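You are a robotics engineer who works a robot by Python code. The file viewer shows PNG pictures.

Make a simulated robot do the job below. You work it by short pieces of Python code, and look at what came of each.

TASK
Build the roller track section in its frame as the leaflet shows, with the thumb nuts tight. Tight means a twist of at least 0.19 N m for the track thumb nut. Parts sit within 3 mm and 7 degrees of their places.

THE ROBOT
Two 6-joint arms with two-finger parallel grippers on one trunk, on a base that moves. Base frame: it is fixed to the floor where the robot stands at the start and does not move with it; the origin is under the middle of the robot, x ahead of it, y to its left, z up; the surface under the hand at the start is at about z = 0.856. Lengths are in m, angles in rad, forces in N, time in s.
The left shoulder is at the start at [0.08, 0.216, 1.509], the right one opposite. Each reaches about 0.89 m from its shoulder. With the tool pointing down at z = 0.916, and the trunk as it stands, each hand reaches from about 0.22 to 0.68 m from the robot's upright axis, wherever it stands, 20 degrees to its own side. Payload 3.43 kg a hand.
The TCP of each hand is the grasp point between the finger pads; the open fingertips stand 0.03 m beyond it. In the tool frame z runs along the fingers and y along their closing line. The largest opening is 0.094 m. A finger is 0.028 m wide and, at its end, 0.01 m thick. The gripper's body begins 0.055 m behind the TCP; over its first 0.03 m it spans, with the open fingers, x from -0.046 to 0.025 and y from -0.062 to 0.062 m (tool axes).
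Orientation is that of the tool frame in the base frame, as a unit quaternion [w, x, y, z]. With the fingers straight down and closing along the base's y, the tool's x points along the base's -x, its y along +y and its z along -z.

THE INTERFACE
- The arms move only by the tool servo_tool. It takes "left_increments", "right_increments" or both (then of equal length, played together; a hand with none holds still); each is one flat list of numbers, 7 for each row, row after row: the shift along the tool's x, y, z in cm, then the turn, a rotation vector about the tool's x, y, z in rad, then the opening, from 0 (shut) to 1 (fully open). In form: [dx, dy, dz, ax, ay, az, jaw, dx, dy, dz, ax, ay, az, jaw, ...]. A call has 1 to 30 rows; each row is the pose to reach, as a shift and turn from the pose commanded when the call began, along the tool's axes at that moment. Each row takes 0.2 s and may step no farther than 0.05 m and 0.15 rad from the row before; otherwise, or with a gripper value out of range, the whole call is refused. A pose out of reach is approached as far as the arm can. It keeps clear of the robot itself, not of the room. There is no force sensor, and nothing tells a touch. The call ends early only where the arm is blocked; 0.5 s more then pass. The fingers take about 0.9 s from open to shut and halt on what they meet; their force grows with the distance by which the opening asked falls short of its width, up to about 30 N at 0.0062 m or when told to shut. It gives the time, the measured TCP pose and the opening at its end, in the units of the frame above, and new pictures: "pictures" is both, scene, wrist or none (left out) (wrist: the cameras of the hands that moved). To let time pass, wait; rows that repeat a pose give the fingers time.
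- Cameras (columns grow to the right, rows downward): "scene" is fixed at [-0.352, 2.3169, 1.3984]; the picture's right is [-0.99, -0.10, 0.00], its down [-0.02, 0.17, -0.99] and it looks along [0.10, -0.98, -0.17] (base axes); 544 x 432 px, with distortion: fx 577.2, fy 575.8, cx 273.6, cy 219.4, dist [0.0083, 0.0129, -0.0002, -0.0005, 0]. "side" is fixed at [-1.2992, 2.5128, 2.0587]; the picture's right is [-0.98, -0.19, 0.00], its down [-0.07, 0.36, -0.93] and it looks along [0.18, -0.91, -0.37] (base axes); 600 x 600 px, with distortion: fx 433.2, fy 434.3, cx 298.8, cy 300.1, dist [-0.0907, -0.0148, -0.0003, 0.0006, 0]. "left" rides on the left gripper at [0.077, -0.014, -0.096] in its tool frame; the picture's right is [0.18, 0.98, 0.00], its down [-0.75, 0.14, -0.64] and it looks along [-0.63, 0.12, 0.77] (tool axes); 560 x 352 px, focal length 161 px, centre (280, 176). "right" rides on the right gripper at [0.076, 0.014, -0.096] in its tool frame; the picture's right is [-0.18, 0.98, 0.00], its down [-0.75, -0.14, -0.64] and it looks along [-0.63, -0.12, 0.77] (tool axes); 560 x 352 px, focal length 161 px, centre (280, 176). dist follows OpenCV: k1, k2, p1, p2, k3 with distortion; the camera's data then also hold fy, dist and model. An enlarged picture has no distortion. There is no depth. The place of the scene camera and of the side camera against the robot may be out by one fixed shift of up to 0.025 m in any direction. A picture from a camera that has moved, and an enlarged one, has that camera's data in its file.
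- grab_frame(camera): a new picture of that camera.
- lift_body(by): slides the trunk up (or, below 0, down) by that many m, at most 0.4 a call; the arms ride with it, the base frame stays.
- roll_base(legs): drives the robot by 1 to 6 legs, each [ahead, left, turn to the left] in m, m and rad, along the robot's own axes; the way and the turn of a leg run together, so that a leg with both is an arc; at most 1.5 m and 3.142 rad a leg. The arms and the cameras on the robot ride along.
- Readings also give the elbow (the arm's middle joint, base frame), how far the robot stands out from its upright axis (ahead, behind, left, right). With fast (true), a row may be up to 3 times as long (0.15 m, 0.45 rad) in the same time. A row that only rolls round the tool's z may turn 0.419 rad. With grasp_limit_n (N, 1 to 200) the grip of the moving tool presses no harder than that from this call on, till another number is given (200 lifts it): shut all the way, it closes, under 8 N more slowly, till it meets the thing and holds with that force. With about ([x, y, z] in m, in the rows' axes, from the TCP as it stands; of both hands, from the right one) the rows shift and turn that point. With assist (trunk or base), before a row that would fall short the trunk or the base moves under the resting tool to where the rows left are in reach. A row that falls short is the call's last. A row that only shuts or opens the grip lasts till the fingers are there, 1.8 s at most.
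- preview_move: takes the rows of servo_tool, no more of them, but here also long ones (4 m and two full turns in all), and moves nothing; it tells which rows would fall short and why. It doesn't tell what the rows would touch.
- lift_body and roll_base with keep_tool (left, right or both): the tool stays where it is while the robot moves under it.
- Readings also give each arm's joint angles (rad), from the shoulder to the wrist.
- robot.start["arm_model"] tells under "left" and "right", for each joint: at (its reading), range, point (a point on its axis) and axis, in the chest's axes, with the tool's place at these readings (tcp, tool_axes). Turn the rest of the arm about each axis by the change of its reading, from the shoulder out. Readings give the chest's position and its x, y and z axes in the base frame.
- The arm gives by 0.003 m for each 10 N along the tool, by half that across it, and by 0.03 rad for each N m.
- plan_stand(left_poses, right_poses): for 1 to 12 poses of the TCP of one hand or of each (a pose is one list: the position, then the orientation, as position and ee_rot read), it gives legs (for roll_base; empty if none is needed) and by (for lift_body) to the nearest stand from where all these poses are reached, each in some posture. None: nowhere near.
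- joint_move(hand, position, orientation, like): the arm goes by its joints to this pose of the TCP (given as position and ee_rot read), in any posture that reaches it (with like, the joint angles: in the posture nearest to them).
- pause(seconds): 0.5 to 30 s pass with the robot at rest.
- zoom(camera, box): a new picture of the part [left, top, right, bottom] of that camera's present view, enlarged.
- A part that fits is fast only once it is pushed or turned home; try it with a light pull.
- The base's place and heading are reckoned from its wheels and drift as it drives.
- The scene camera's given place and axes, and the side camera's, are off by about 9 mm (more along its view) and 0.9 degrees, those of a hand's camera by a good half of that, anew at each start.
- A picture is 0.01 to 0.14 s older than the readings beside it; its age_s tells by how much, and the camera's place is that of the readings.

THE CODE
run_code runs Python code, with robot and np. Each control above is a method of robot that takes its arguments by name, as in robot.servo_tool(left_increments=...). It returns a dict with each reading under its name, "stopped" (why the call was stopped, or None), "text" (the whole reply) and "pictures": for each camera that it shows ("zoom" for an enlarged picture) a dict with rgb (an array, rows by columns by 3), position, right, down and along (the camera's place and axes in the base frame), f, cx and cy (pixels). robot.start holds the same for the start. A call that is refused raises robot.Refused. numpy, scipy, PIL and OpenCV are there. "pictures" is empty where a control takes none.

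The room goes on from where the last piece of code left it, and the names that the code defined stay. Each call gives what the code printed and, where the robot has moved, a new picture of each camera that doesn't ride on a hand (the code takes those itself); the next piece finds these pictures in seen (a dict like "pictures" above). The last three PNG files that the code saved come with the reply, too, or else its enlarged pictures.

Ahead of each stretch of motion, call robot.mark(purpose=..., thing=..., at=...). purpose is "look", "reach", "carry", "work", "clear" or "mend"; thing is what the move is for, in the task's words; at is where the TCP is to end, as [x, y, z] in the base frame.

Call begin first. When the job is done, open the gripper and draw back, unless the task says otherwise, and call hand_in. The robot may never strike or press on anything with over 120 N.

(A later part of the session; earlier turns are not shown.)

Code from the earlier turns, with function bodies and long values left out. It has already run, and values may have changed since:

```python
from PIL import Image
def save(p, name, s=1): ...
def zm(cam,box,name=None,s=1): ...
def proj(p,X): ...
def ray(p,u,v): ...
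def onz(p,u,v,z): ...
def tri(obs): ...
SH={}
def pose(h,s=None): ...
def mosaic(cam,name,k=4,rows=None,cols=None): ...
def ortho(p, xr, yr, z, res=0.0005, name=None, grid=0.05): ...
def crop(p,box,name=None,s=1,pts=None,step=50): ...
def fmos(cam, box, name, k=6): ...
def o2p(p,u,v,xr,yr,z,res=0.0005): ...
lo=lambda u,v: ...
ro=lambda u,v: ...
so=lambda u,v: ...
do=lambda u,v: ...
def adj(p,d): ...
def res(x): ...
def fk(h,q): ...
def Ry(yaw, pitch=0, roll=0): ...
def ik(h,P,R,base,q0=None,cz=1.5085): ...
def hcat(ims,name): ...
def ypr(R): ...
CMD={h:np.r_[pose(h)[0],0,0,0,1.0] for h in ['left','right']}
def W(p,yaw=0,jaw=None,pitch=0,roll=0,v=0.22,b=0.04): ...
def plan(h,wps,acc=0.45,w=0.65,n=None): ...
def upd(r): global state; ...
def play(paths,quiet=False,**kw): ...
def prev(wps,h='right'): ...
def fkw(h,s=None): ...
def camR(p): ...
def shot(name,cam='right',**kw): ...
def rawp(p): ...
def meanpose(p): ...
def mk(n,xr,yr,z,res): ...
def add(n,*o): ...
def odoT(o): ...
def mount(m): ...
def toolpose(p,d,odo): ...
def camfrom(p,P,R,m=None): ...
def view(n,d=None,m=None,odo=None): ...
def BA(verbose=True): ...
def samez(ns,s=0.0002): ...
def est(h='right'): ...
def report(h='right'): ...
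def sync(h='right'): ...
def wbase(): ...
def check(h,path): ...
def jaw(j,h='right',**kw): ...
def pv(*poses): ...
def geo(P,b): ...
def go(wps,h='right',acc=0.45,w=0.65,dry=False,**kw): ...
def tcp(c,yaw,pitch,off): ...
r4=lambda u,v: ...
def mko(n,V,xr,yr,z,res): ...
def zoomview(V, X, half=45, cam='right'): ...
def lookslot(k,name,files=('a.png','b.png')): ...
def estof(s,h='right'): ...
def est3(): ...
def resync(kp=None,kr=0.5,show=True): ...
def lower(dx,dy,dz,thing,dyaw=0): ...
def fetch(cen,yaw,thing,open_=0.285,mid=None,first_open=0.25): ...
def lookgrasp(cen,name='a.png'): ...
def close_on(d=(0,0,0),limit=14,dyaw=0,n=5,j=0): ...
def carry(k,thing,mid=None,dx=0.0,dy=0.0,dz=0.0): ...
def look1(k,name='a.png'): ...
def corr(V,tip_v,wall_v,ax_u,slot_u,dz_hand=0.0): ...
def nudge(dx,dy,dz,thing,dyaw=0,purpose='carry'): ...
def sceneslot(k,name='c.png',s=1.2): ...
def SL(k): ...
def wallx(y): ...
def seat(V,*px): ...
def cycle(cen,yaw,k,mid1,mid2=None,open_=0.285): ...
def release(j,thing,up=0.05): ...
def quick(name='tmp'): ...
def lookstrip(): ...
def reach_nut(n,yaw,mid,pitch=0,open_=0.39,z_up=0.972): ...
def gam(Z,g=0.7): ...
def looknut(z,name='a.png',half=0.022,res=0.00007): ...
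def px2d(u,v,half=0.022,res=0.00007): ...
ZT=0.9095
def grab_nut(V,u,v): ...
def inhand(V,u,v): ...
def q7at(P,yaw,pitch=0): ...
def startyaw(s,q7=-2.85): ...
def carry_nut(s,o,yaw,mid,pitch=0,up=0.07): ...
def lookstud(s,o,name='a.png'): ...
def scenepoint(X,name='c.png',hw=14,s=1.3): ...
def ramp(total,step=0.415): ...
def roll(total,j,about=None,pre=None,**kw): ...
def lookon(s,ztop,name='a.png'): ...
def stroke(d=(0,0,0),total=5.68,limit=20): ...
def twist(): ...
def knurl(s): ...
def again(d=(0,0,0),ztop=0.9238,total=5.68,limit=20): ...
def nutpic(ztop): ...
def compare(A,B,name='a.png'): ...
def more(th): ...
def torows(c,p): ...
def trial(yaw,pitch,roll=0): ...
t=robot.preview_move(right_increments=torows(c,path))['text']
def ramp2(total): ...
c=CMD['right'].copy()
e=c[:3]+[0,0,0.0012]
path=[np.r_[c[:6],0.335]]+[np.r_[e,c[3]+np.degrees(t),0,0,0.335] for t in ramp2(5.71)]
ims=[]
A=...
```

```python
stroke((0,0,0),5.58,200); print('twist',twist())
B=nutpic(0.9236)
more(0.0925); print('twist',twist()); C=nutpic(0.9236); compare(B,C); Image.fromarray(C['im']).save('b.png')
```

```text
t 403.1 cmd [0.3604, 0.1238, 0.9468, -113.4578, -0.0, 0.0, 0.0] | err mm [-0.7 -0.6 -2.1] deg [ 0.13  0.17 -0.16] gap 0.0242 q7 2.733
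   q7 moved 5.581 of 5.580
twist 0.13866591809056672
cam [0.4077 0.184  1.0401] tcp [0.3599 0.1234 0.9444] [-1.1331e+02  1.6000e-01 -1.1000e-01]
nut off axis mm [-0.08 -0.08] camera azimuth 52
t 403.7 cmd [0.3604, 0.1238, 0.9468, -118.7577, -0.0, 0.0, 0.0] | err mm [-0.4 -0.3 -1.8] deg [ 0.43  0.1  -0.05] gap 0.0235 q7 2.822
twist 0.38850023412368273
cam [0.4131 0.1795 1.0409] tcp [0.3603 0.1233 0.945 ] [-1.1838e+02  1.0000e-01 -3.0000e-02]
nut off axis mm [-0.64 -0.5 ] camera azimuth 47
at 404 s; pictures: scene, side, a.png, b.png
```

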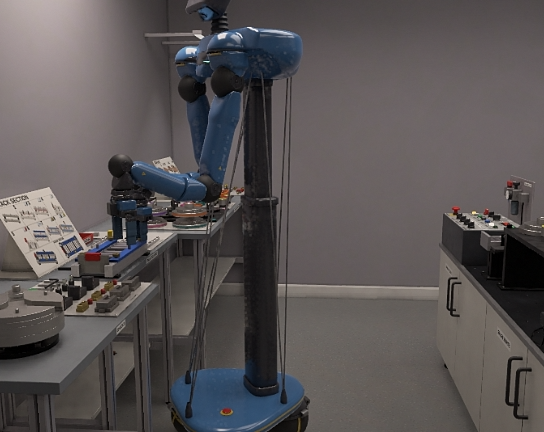

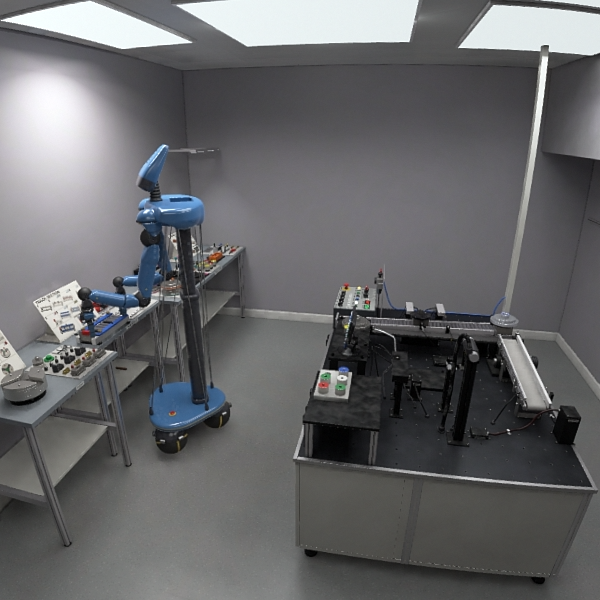

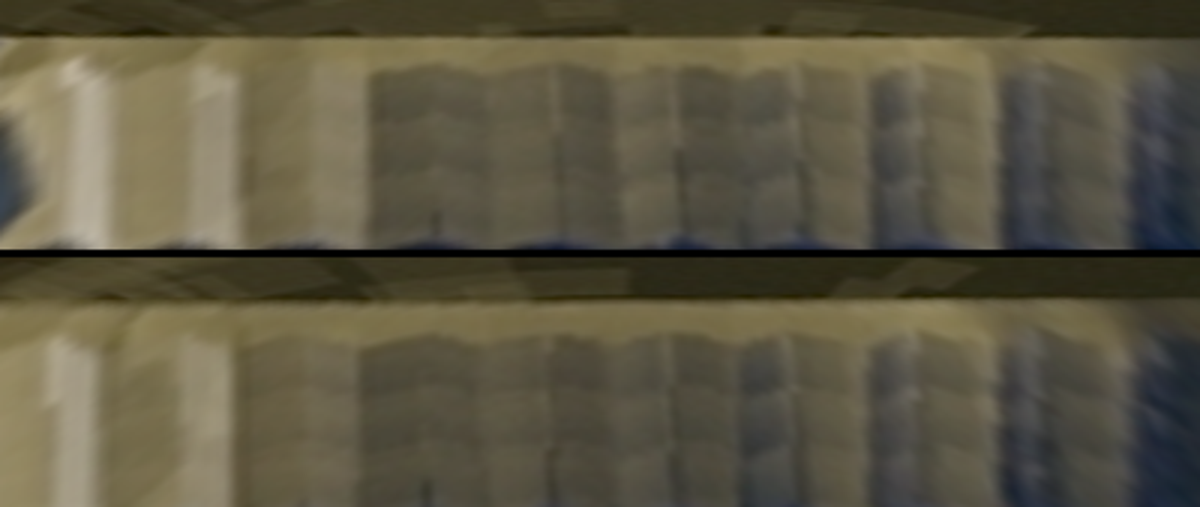

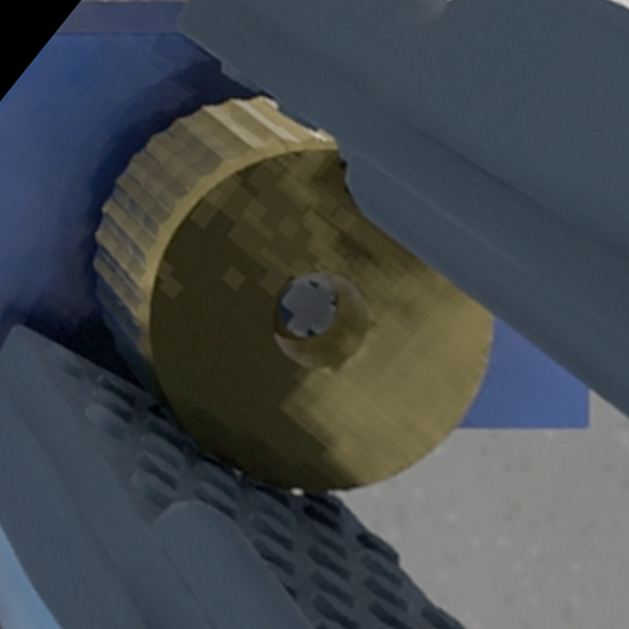

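```python
c=release(0.36,'thumb nut')
ZB=0.8988; DB=0.008
g=np.array([0.490,-0.2594,ZB+DB]); yaw=20
wps=[W([c[0],c[1],0.976],c[3],0.36,v=0.12,b=0.012),W([0.455,-0.06,0.98],-45,0.45,b=0.08),W([g[0],g[1],0.962],yaw,0.5,b=0.02),W(g+[0,0,0.014],yaw,0.5,v=0.1,b=0.005),W(g,yaw,0.5,v=0.04)]
p=go(wps,w=0.74,dry=True)
robot.mark(purpose='reach',thing='sensor',at=g.tolist()); go(wps,w=0.74)
shot('se1'); V=view('se1'); print(V['TP'][0],ypr(V['TP'][1]))
ortho(gam(V),[0.465,0.515],[-0.285,-0.235],ZB,res=0.00008,grid=0.005,name='a.png')
Image.fromarray(gam(V)['rgb']).resize((1120,704)).save('b.png')
```

```text
t 404.4 cmd [0.3604, 0.1238, 0.9468, -118.7577, -0.0, 0.0, 0.36] | err mm [-0.3  0.1 -2.1] deg [0.08 0.1  0.01] gap 0.0337 q7 2.829
resync [-0.5  0.2 -1.9] [ 0.05  0.13 -0.02]
ok 23
t 409.4 cmd [0.49, -0.2594, 0.9068, 20.0, 0.0, 0.0, 0.5] | err mm [ 1.5  0.2 -2. ] deg [ 0.2  -0.11 -0.2 ] gap 0.0467 q7 -0.937
[ 0.49121511 -0.25880107  0.90447383] [20.2264261  -0.08689072 -0.19946304]
at 409 s; pictures: scene, side, a.png, b.png
```

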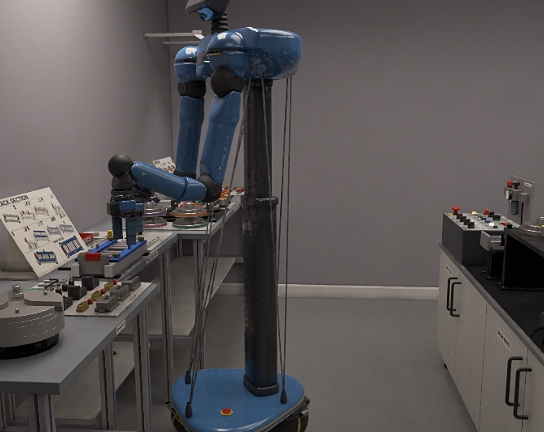

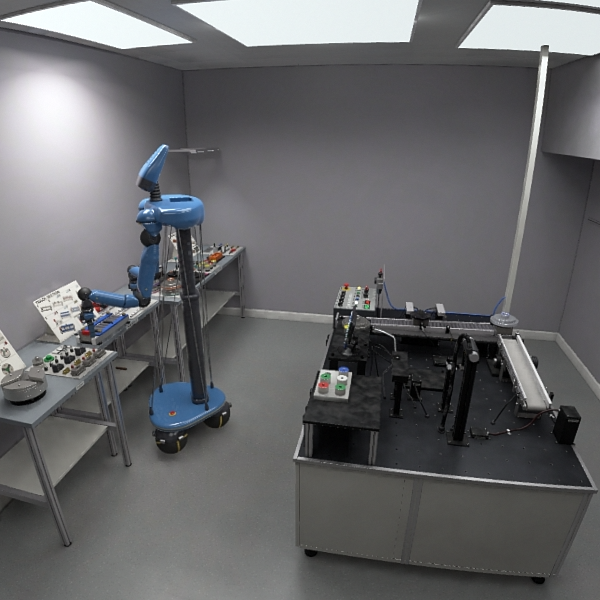

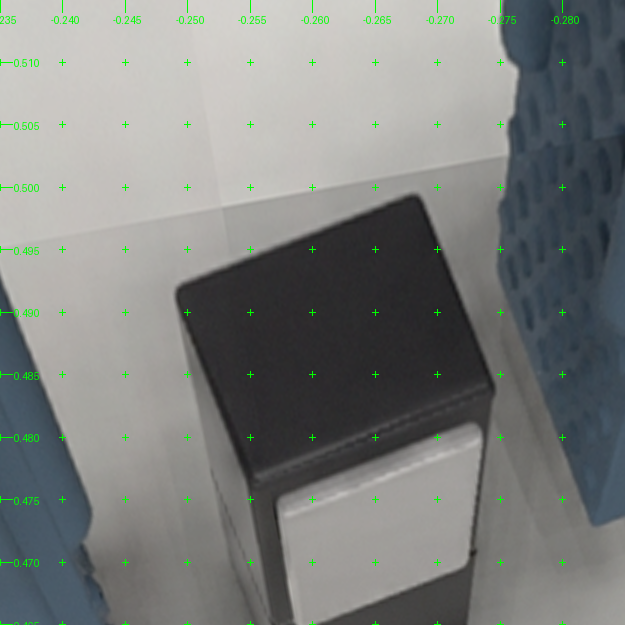

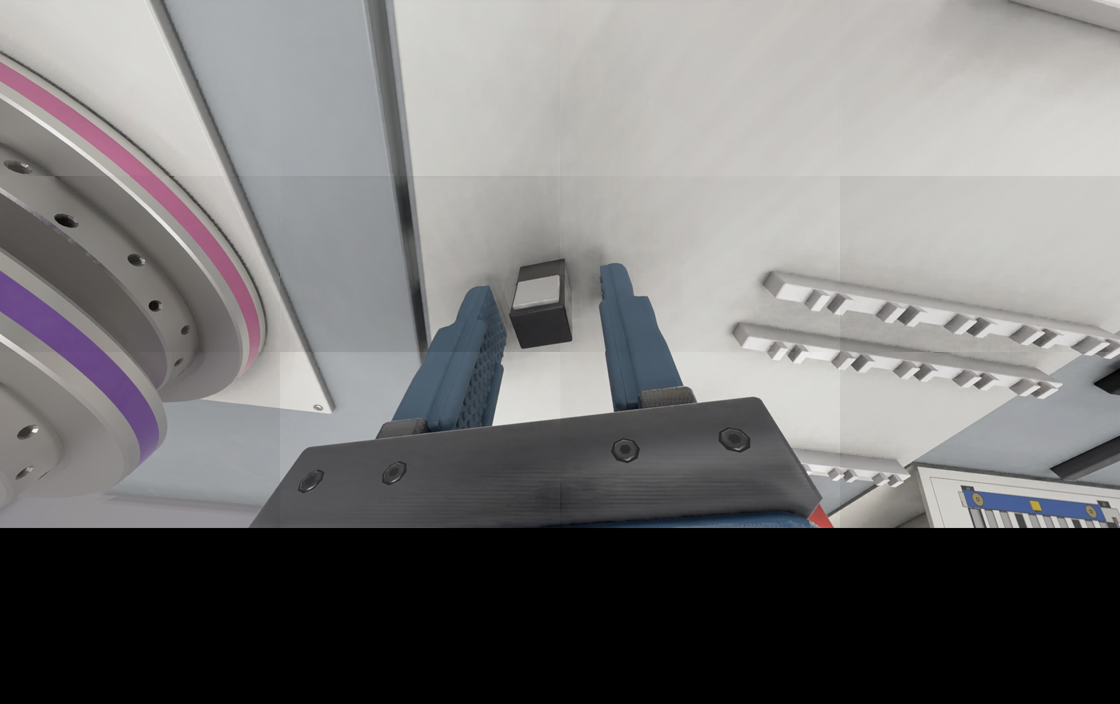

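```python
ortho(gam(V),[0.468,0.518],[-0.285,-0.235],0.8561,res=0.00008,grid=0.005,name='a.png'); print(V['position'])
```

```text
[ 0.4147057  -0.26562381  1.000509  ]
at 409 s; pictures: a.png
```

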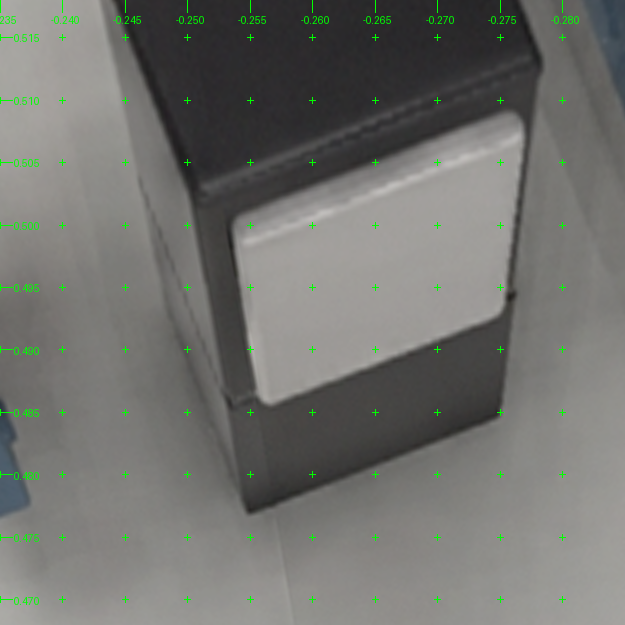

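```python
resync(kp=1,kr=0.5)
robot.mark(purpose='reach',thing='sensor',at=[0.4886,-0.2618,0.9045])
close_on((-0.0024,-0.0028,0),limit=20,dyaw=0.9,n=6)
shot('se2'); V=view('se2'); print(V['TP'][0],ypr(V['TP'][1]))
ortho(gam(V),[0.465,0.515],[-0.285,-0.235],0.8981,res=0.00008,grid=0.005,name='a.png')
ortho(gam(V),[0.468,0.518],[-0.285,-0.235],0.8561,res=0.00008,grid=0.005,name='b.png')
```

```text
resync [ 1.2  0.6 -2.3] [ 0.22 -0.09 -0.2 ]
t 411.1 cmd [0.4888, -0.2616, 0.9045, 21.0114, -0.0468, -0.1, 0.0] | err mm [-0.7 -0.3  0.7] deg [ 0.05 -0.16 -0.04] gap 0.0212 q7 -0.962
[ 0.48819478 -0.26175612  0.90521816] [21.08663027 -0.15059194 -0.14112361]
at 411 s; pictures: scene, side, a.png, b.png
```

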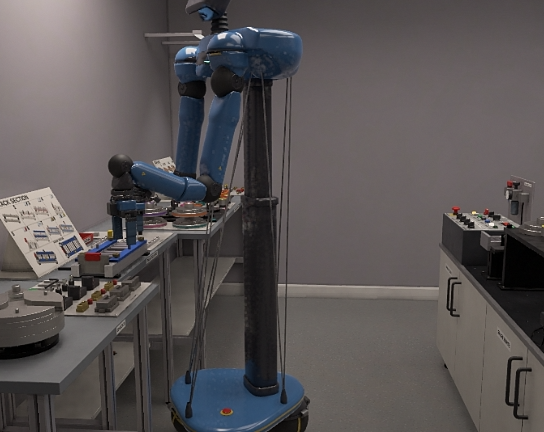

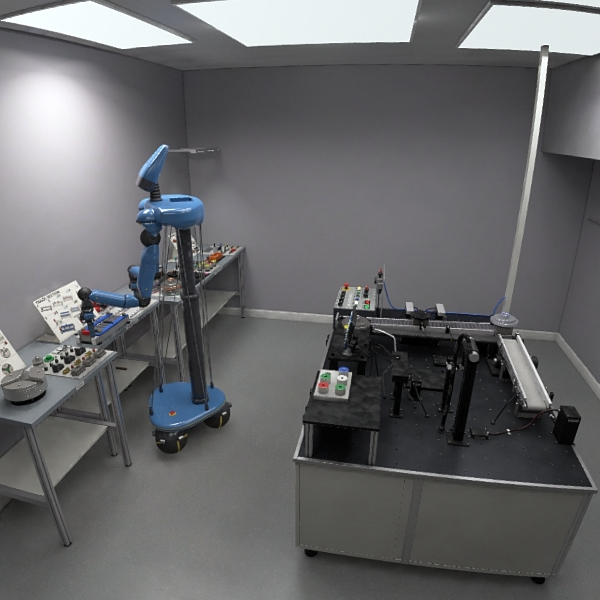

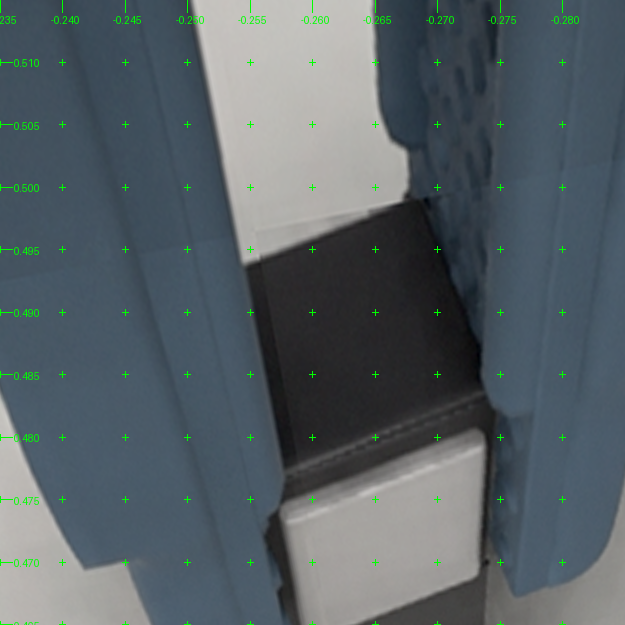

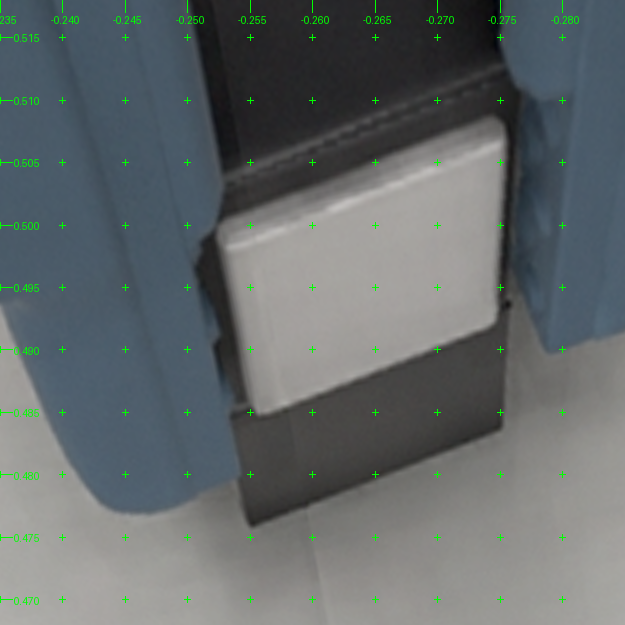

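```python
P,R=V['TP']; o=R.T@(np.array([0.4877,-0.2620,0.8561])-P); print(np.round(o*1e3,2))
PEG={'F':(0.4817,0.2600),'N':(0.3595,0.2600)}; ZP=0.9266
s=PEG['F']; c=CMD['right'].copy(); h=tcp([s[0],s[1],ZP+0.007],0,0,o)
wps=[W(c[:3]+[0,0,0.07],c[3],0,v=0.15,b=0.035),W([0.484,-0.02,1.003],9,0,b=0.06),W(h+[0,0,0.016],0,0,b=0.012),W(h,0,0,v=0.03)]
p=go(wps,dry=True)
robot.mark(purpose='carry',thing='sensor',at=h.tolist()); go(wps)
def lookpeg(s,o,name='a.png',z=ZT):
    V=quick(); P,R=V['TP']; N=P+R@o; print('block foot',np.round(N,4)); Z=gam(zoomview(V,[s[0],s[1],ZT+0.012]))
    ortho(Z,[s[0]-0.022,s[0]+0.022],[s[1]-0.022,s[1]+0.022],z,name=name,res=0.00007,grid=0.005); V['N']=N; return V
V=lookpeg(s,o); p=scenepoint([s[0],s[1],0.93],'c.png')
```

```text
[ 0.42  0.07 49.12]
ok 19
t 415.1 cmd [0.4821, 0.2599, 0.9827, 0.0, 0.0, 0.0, 0.0] | err mm [-1.9  1.7  2.8] deg [-0.19 -0.22 -0.02] gap 0.0212 q7 0.798
cam [0.4065 0.2818 1.0818] tcp [0.4804 0.2618 0.9856] [-0.18 -0.22 -0.03]
block foot [0.4798 0.2619 0.9364]
at 415 s; pictures: scene, side, a.png, c.png
```

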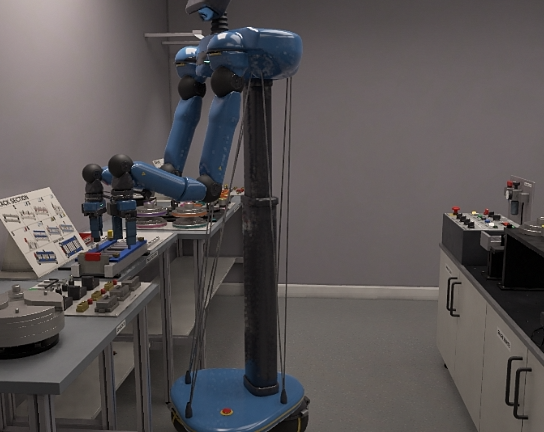

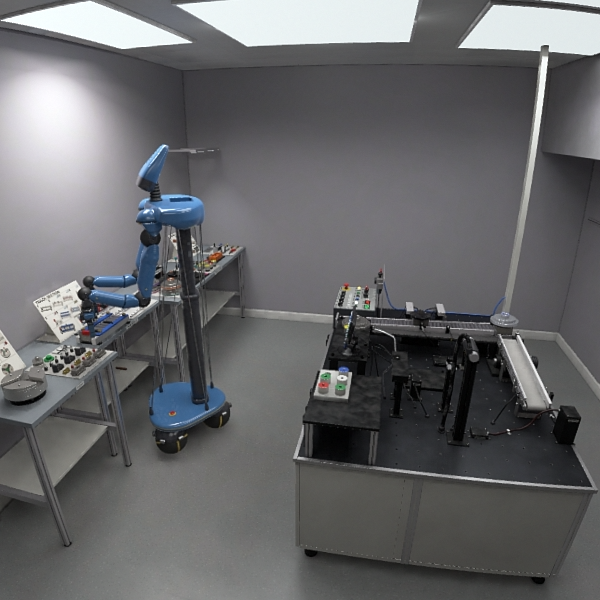

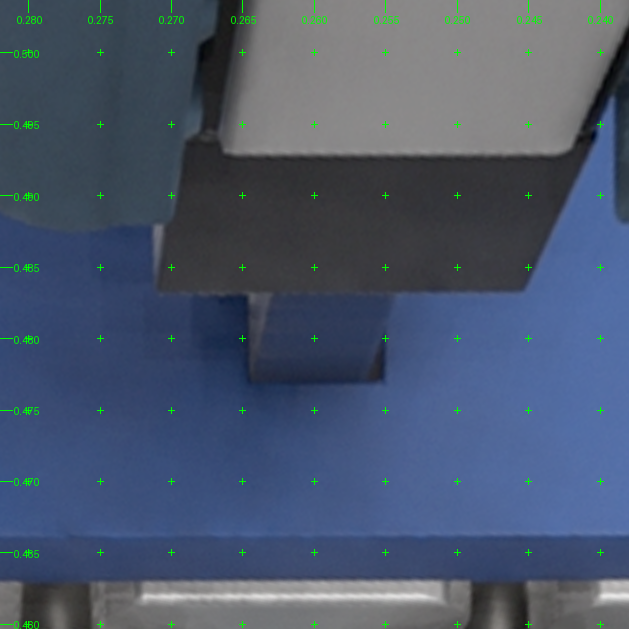

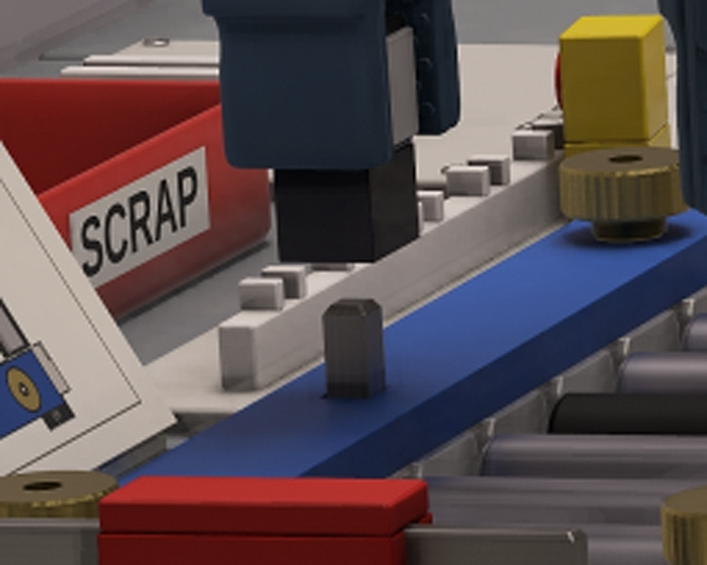

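```python
s=(0.4817,0.2603)
nudge(1.8,-1.5,-6.5,'sensor')
V=lookpeg(s,o); p=scenepoint([s[0],s[1],0.93],'c.png')
```

```text
t 416.1 cmd [0.4839, 0.2584, 0.9762, 0.0, 0.0, 0.0, 0.0] | err mm [-1.3  0.9  3.2] deg [-0.19 -0.23 -0.04] gap 0.0212 q7 0.791
cam [0.4089 0.2797 1.0757] tcp [0.4828 0.2596 0.9794] [-0.18 -0.22 -0.09]
block foot [0.4822 0.2596 0.9303]
at 416 s; pictures: scene, side, a.png, c.png
```

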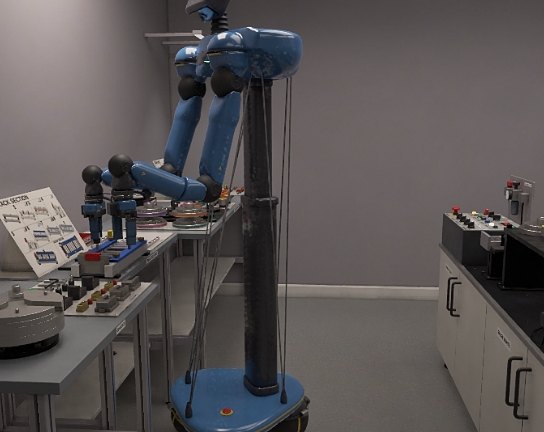

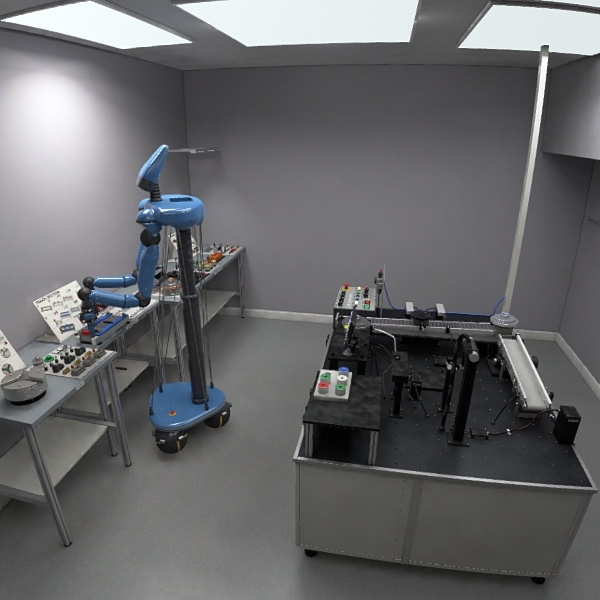

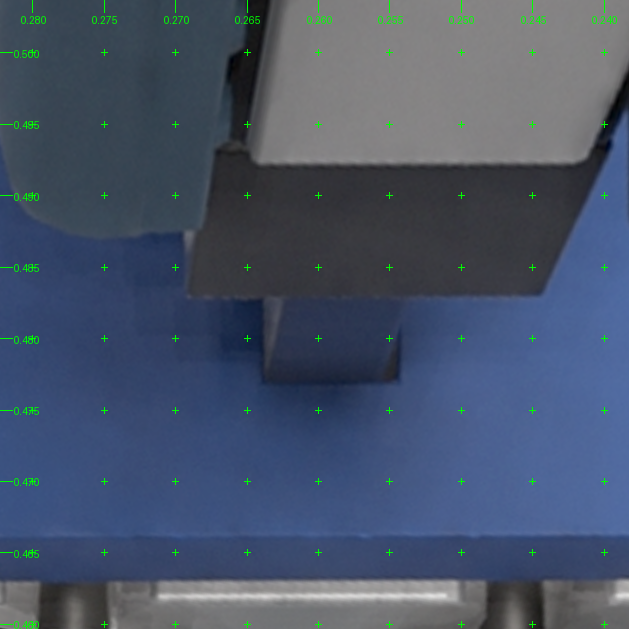

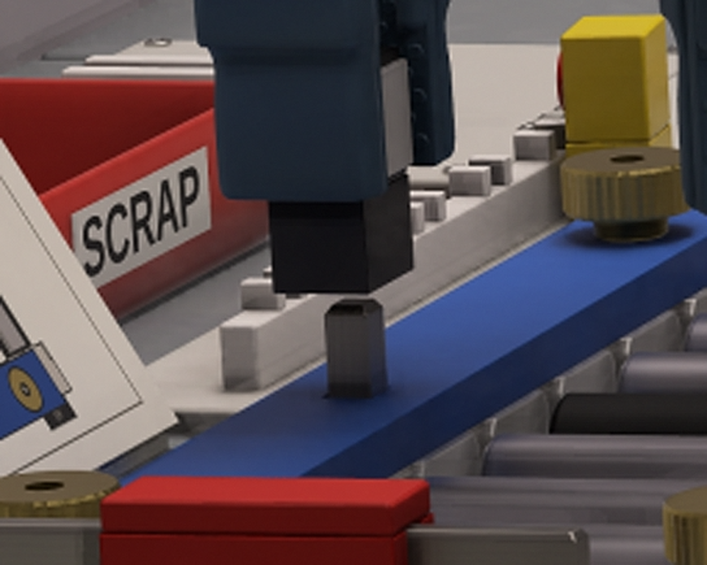

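```python
c=CMD['right'].copy(); e=c[:3]+[-0.0012,0,-0.0085]
robot.mark(purpose='carry',thing='sensor',at=(e+[0,0,-0.012]).tolist())
go([W(c[:3]+[-0.0012,0,-0.0015],0,0,v=0.012,b=0.001),W(e,0,0,v=0.015)])
V=lookpeg(s,o); p=scenepoint([s[0],s[1],0.93],'c.png')
```

```text
t 417.2 cmd [0.4827, 0.2584, 0.9677, 0.0, 0.0, 0.0, 0.0] | err mm [-0.6  0.7  3.8] deg [-0.   -0.31  0.05] gap 0.0212 q7 0.789
cam [0.4083 0.279  1.0677] tcp [0.4821 0.2593 0.9713] [-0.05 -0.29  0.08]
block foot [0.4815 0.2595 0.9222]
at 417 s; pictures: scene, side, a.png, c.png
```

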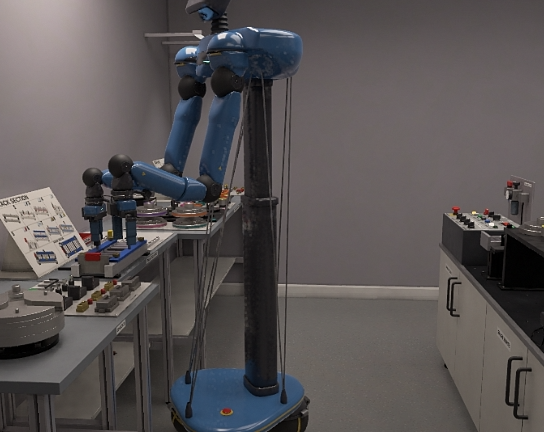

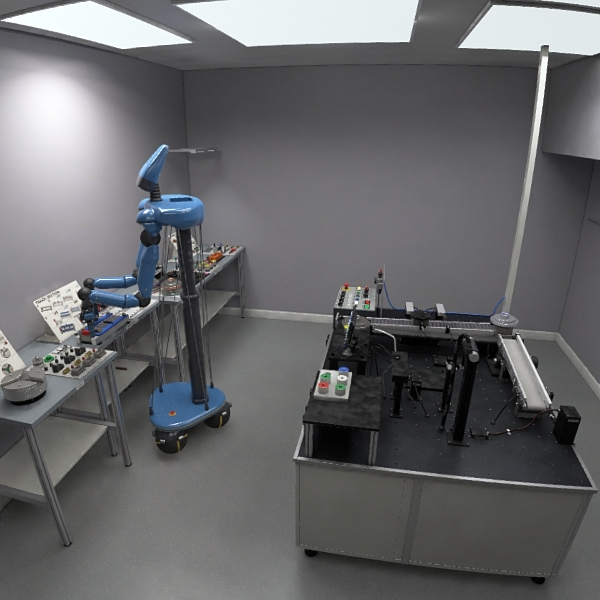

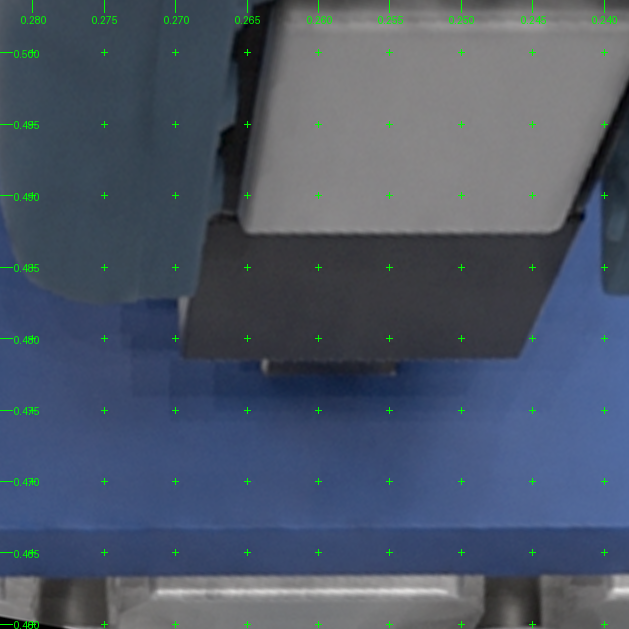

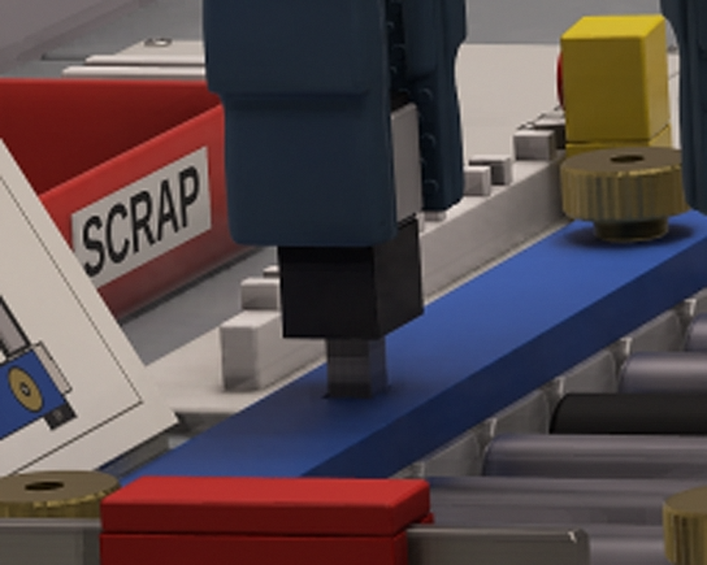

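```python
c=CMD['right'].copy(); e=c[:3]+[0,0,-0.0127-0.012]
robot.mark(purpose='work',thing='sensor',at=[c[0],c[1],0.9586])
go([W(e,0,0,v=0.022)],grasp_limit_n=200)
V=lookpeg(s,o); p=scenepoint([s[0],s[1],0.93],'c.png')
```

```text
t 418.9 cmd [0.4827, 0.2584, 0.943, 0.0, 0.0, 0.0, 0.0] | err mm [-1.2  1.  15.3] deg [-0.18  0.42  0.22] gap 0.0208 q7 0.791
cam [0.4062 0.2792 1.0543] tcp [0.4812 0.2596 0.9588] [-0.16  0.43  0.22]
block foot [0.4811 0.2599 0.9097]
at 419 s; pictures: scene, side, a.png, c.png
```

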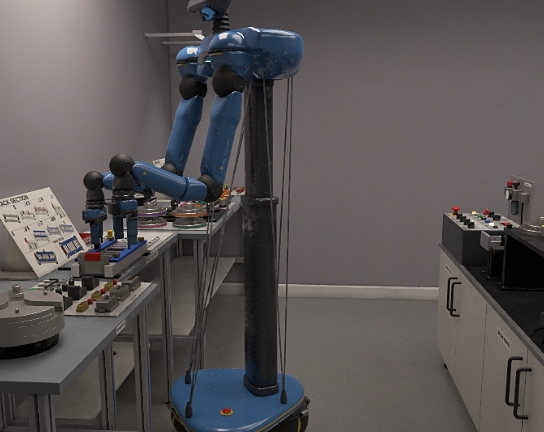

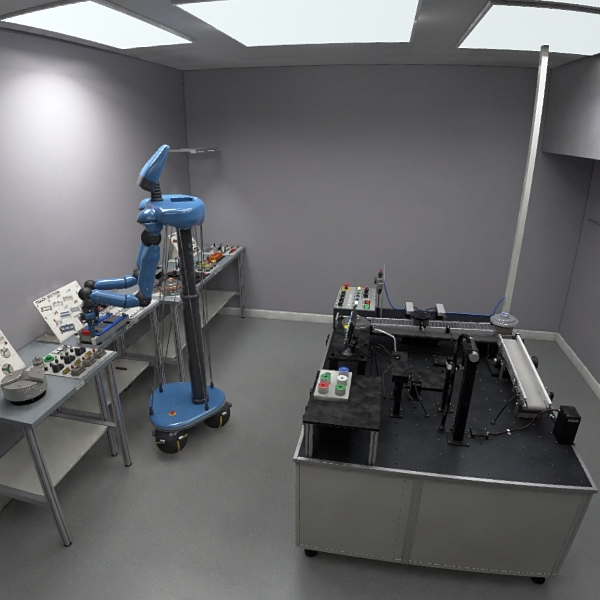

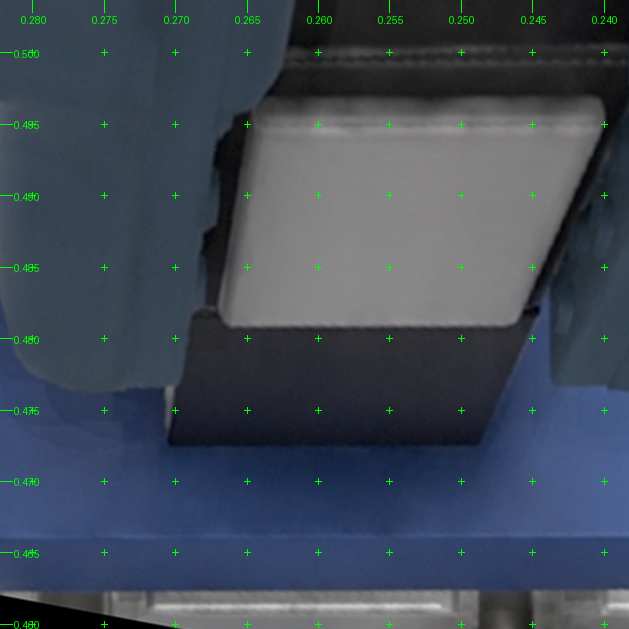

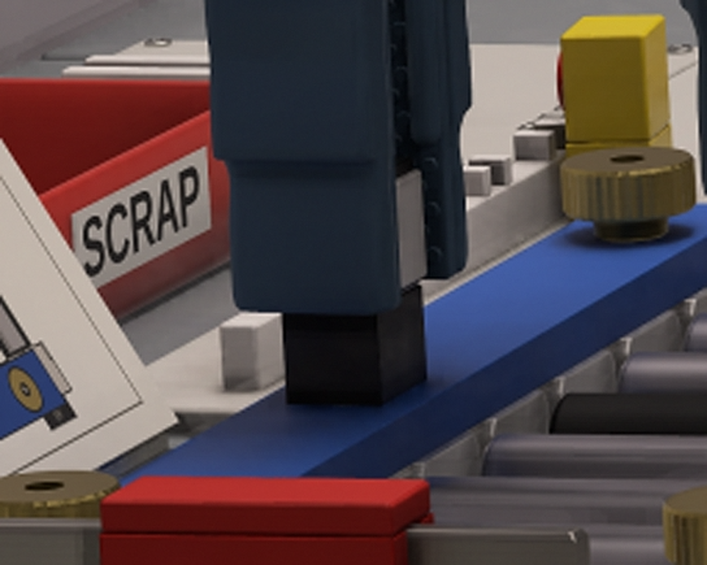

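```python
c=CMD['right'].copy(); e=np.r_[c[:2],0.9626]
robot.mark(purpose='work',thing='sensor',at=[c[0],c[1],0.9588])
go([W(e,0,0,v=0.025)])
V=lookpeg(s,o); p=scenepoint([s[0],s[1],0.93],'c.png')
```

```text
t 420.1 cmd [0.4827, 0.2584, 0.9626, 0.0, 0.0, 0.0, 0.0] | err mm [-1.5  0.3  2.7] deg [-0.1   0.28  0.34] gap 0.0208 q7 0.791
cam [0.4067 0.2783 1.0611] tcp [0.4814 0.259  0.9653] [-0.11  0.26  0.37]
block foot [0.4812 0.2594 0.9162]
at 420 s; pictures: scene, side, a.png, c.png
```

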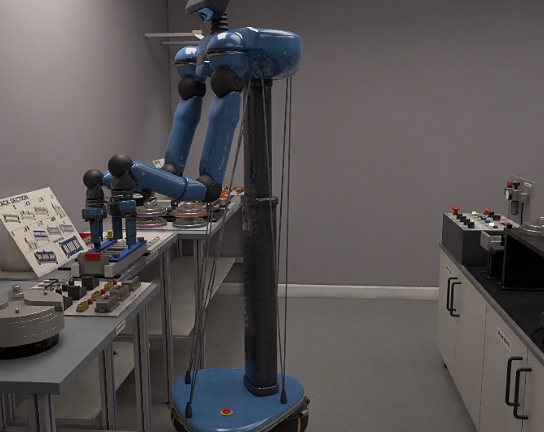

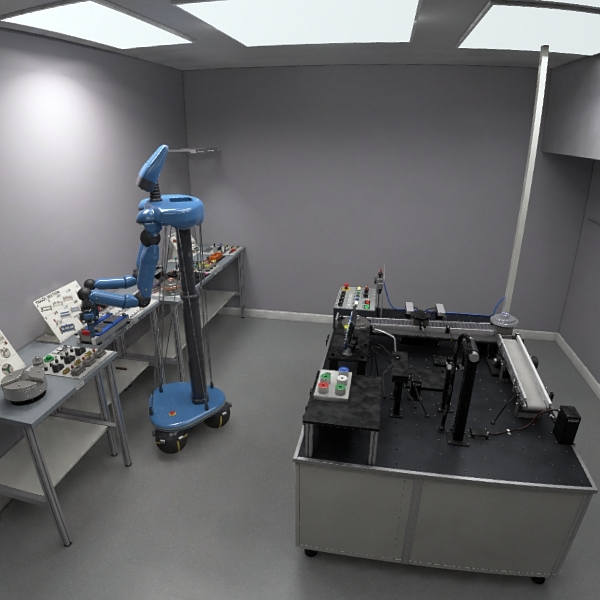

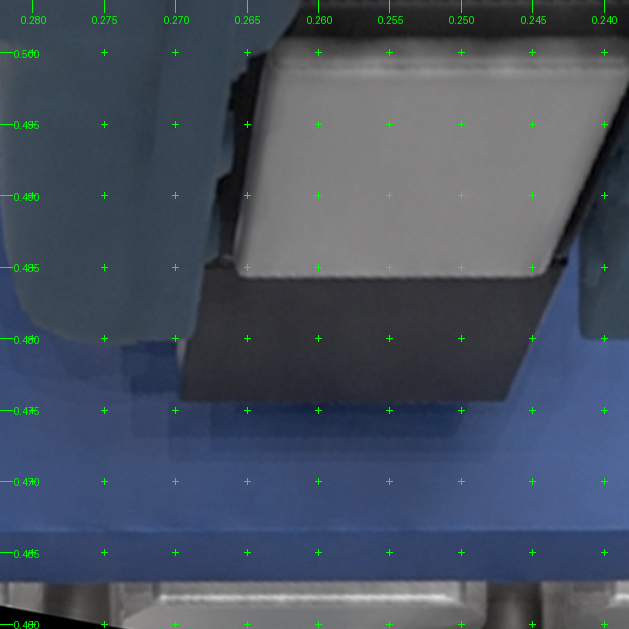

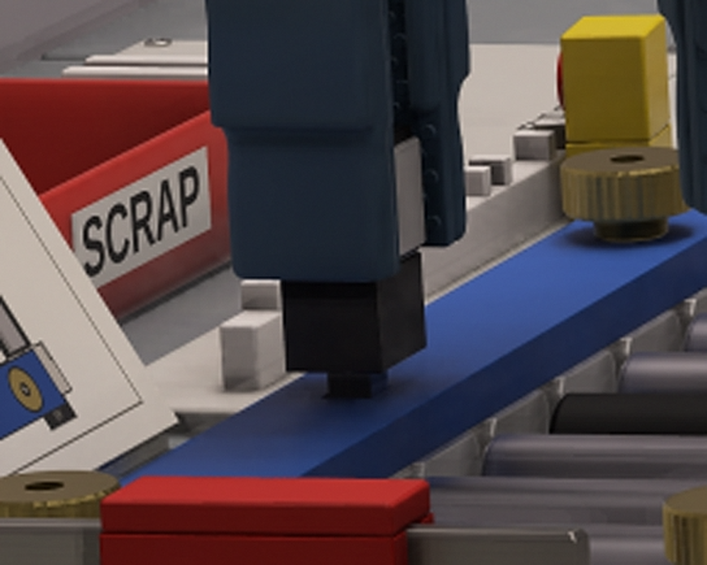

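```python
c=CMD['right'].copy()
robot.mark(purpose='work',thing='sensor',at=[c[0],c[1],0.9588])
go([W(np.r_[c[:2],0.9728],0,0,v=0.03)])
P,R=est3(); print('foot',P+R@o)
go([W(np.r_[c[:2],0.9690],0,0,v=0.015,b=0.001),W(np.r_[c[:2],0.9408],0,0,v=0.025)],grasp_limit_n=200)
V=lookpeg(s,o); pA=scenepoint([s[0],s[1],0.93],'c.png')
```

```text
t 421.2 cmd [0.4827, 0.2584, 0.9728, 0.0, 0.0, 0.0, 0.0] | err mm [-1.6  0.7  3.2] deg [-0.09  0.32  0.31] gap 0.0208 q7 0.792
foot [0.48074745 0.25968406 0.92686649]
t 423.2 cmd [0.4827, 0.2584, 0.9408, 0.0, 0.0, 0.0, 0.0] | err mm [-0.7  1.  17.7] deg [-0.15  0.76  0.46] gap 0.0212 q7 0.792
cam [0.4061 0.2786 1.0535] tcp [0.4817 0.2594 0.9584] [-0.14  0.79  0.42]
block foot [0.482  0.2599 0.9093]
at 423 s; pictures: scene, side, a.png, c.png
```

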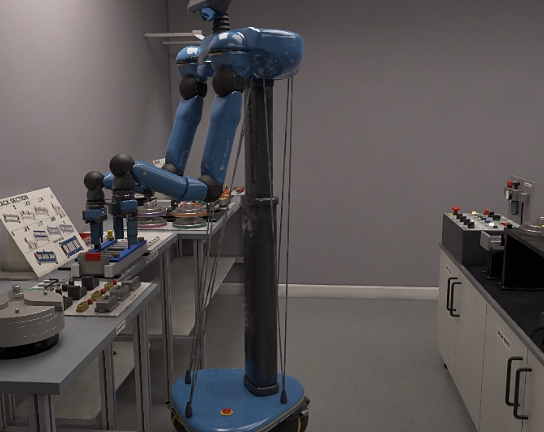

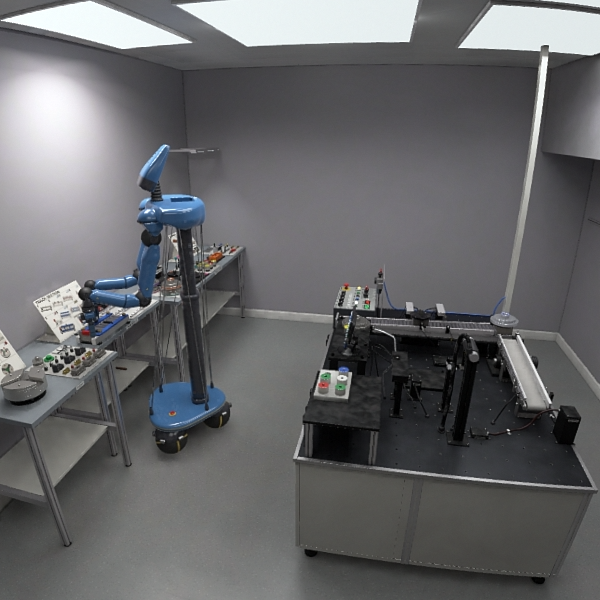

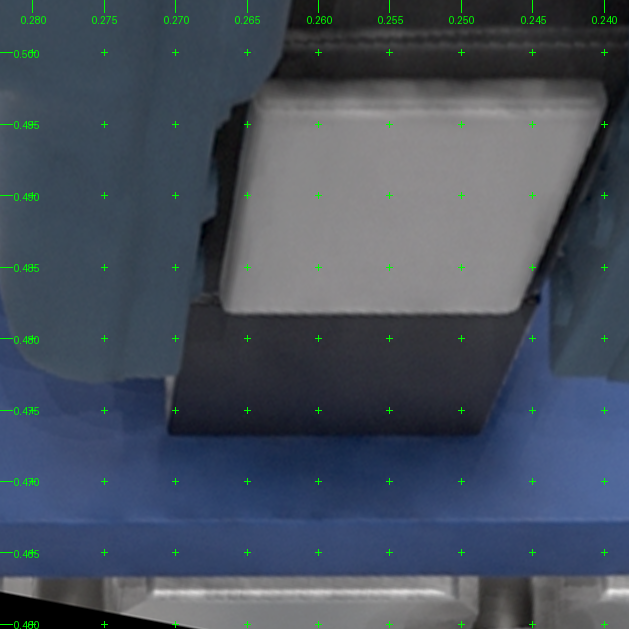

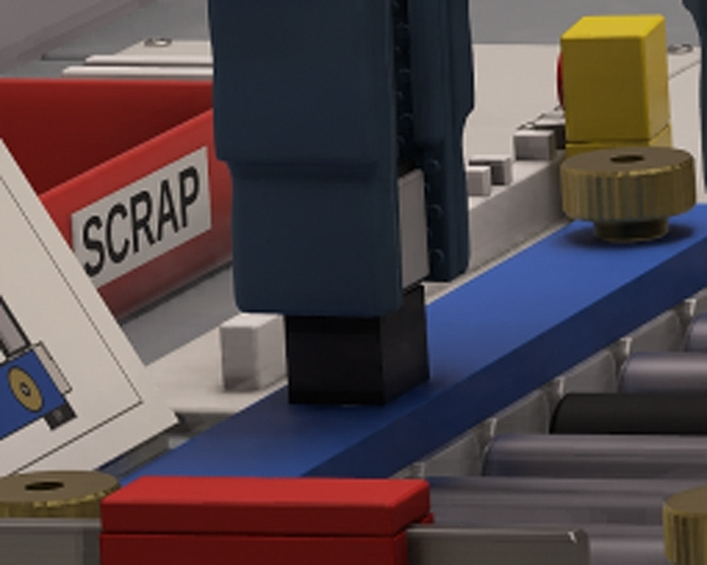

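```python
c=CMD['right'].copy(); e=np.r_[c[:2],0.9577]
robot.mark(purpose='work',thing='sensor',at=[c[0],c[1],0.9588])
go([W(e,0,0,v=0.022)])
V=lookpeg(s,o,'b.png'); pB=scenepoint([s[0],s[1],0.93],'c.png')
hcat([Image.fromarray(pA['rgb']),Image.fromarray(pB['rgb'])],'a.png')
```

```text
t 424.6 cmd [0.4827, 0.2584, 0.9577, 0.0, 0.0, 0.0, 0.0] | err mm [-1.8  1.1  3.3] deg [-0.14  0.14  0.32] gap 0.021 q7 0.792
cam [0.4062 0.2789 1.057 ] tcp [0.4808 0.2596 0.9611] [-0.11  0.16  0.33]
block foot [0.4805 0.26   0.912 ]
at 425 s; pictures: scene, side, b.png, c.png, a.png
```

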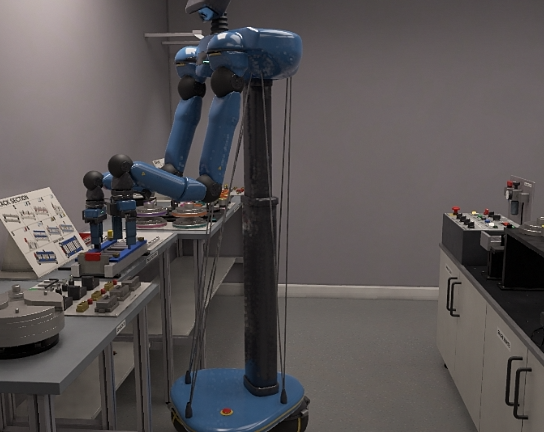

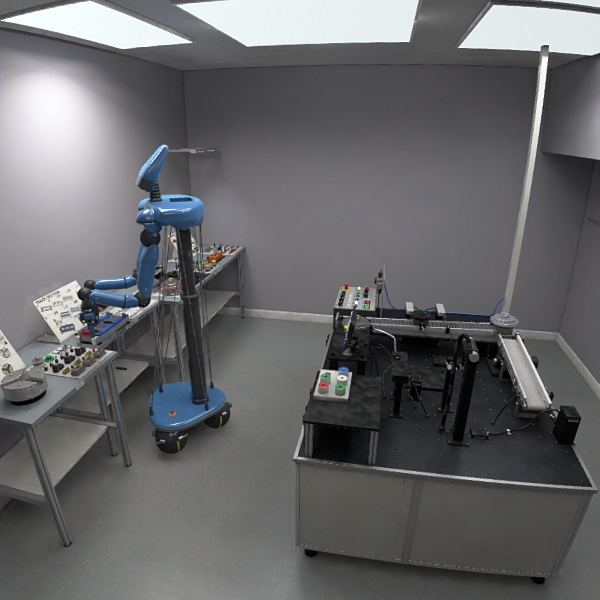

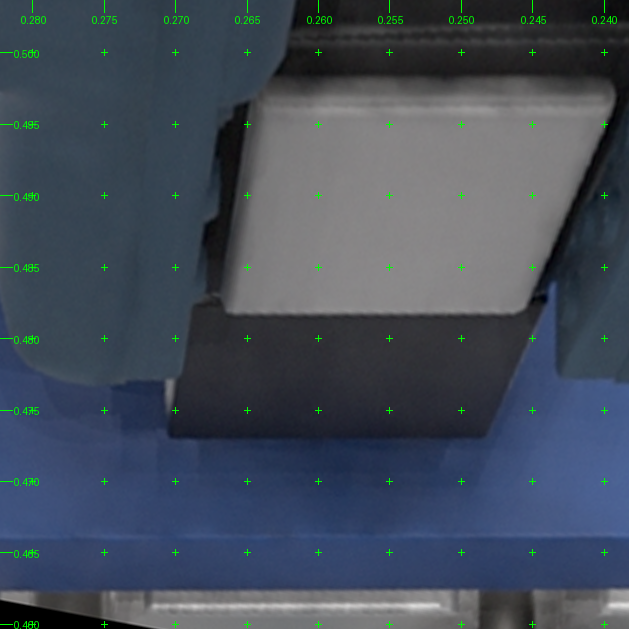

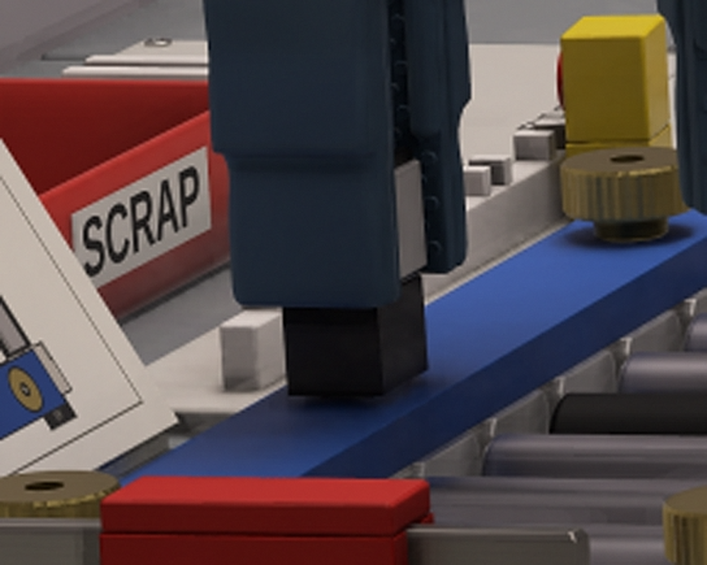

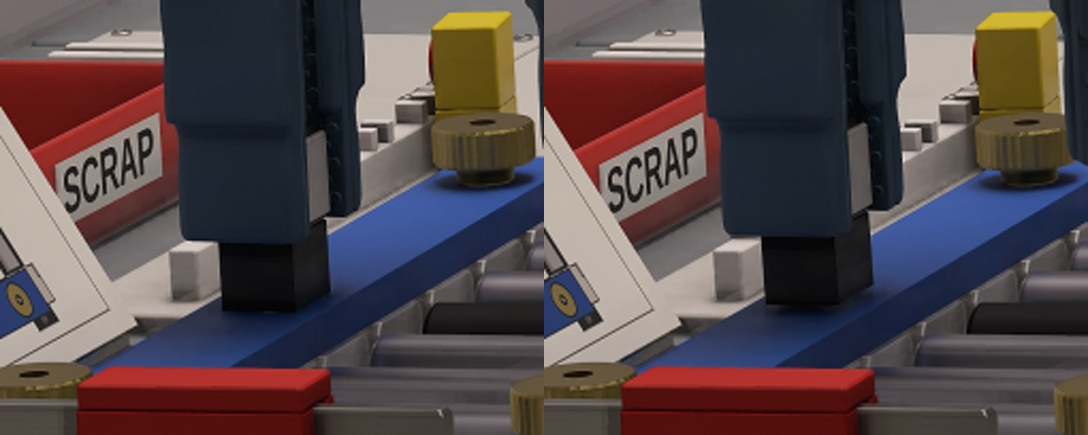

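```python
print(list(SH.keys()))
import os; print([f for f in os.listdir('.') if f.endswith('.png')])
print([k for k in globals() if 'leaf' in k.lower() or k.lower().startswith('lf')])
zm('scene',[0,180,100,280],'a.png',2)
zm('side',[25,272,95,342],'b.png',1.6)
```

```text
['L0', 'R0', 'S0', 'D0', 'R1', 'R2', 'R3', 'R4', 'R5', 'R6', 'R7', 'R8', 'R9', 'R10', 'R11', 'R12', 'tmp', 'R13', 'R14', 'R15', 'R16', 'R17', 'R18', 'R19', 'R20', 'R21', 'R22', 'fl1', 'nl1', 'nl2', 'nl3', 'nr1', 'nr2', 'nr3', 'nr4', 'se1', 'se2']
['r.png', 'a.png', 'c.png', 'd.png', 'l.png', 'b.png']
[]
at 425 s; pictures: a.png, b.png
```

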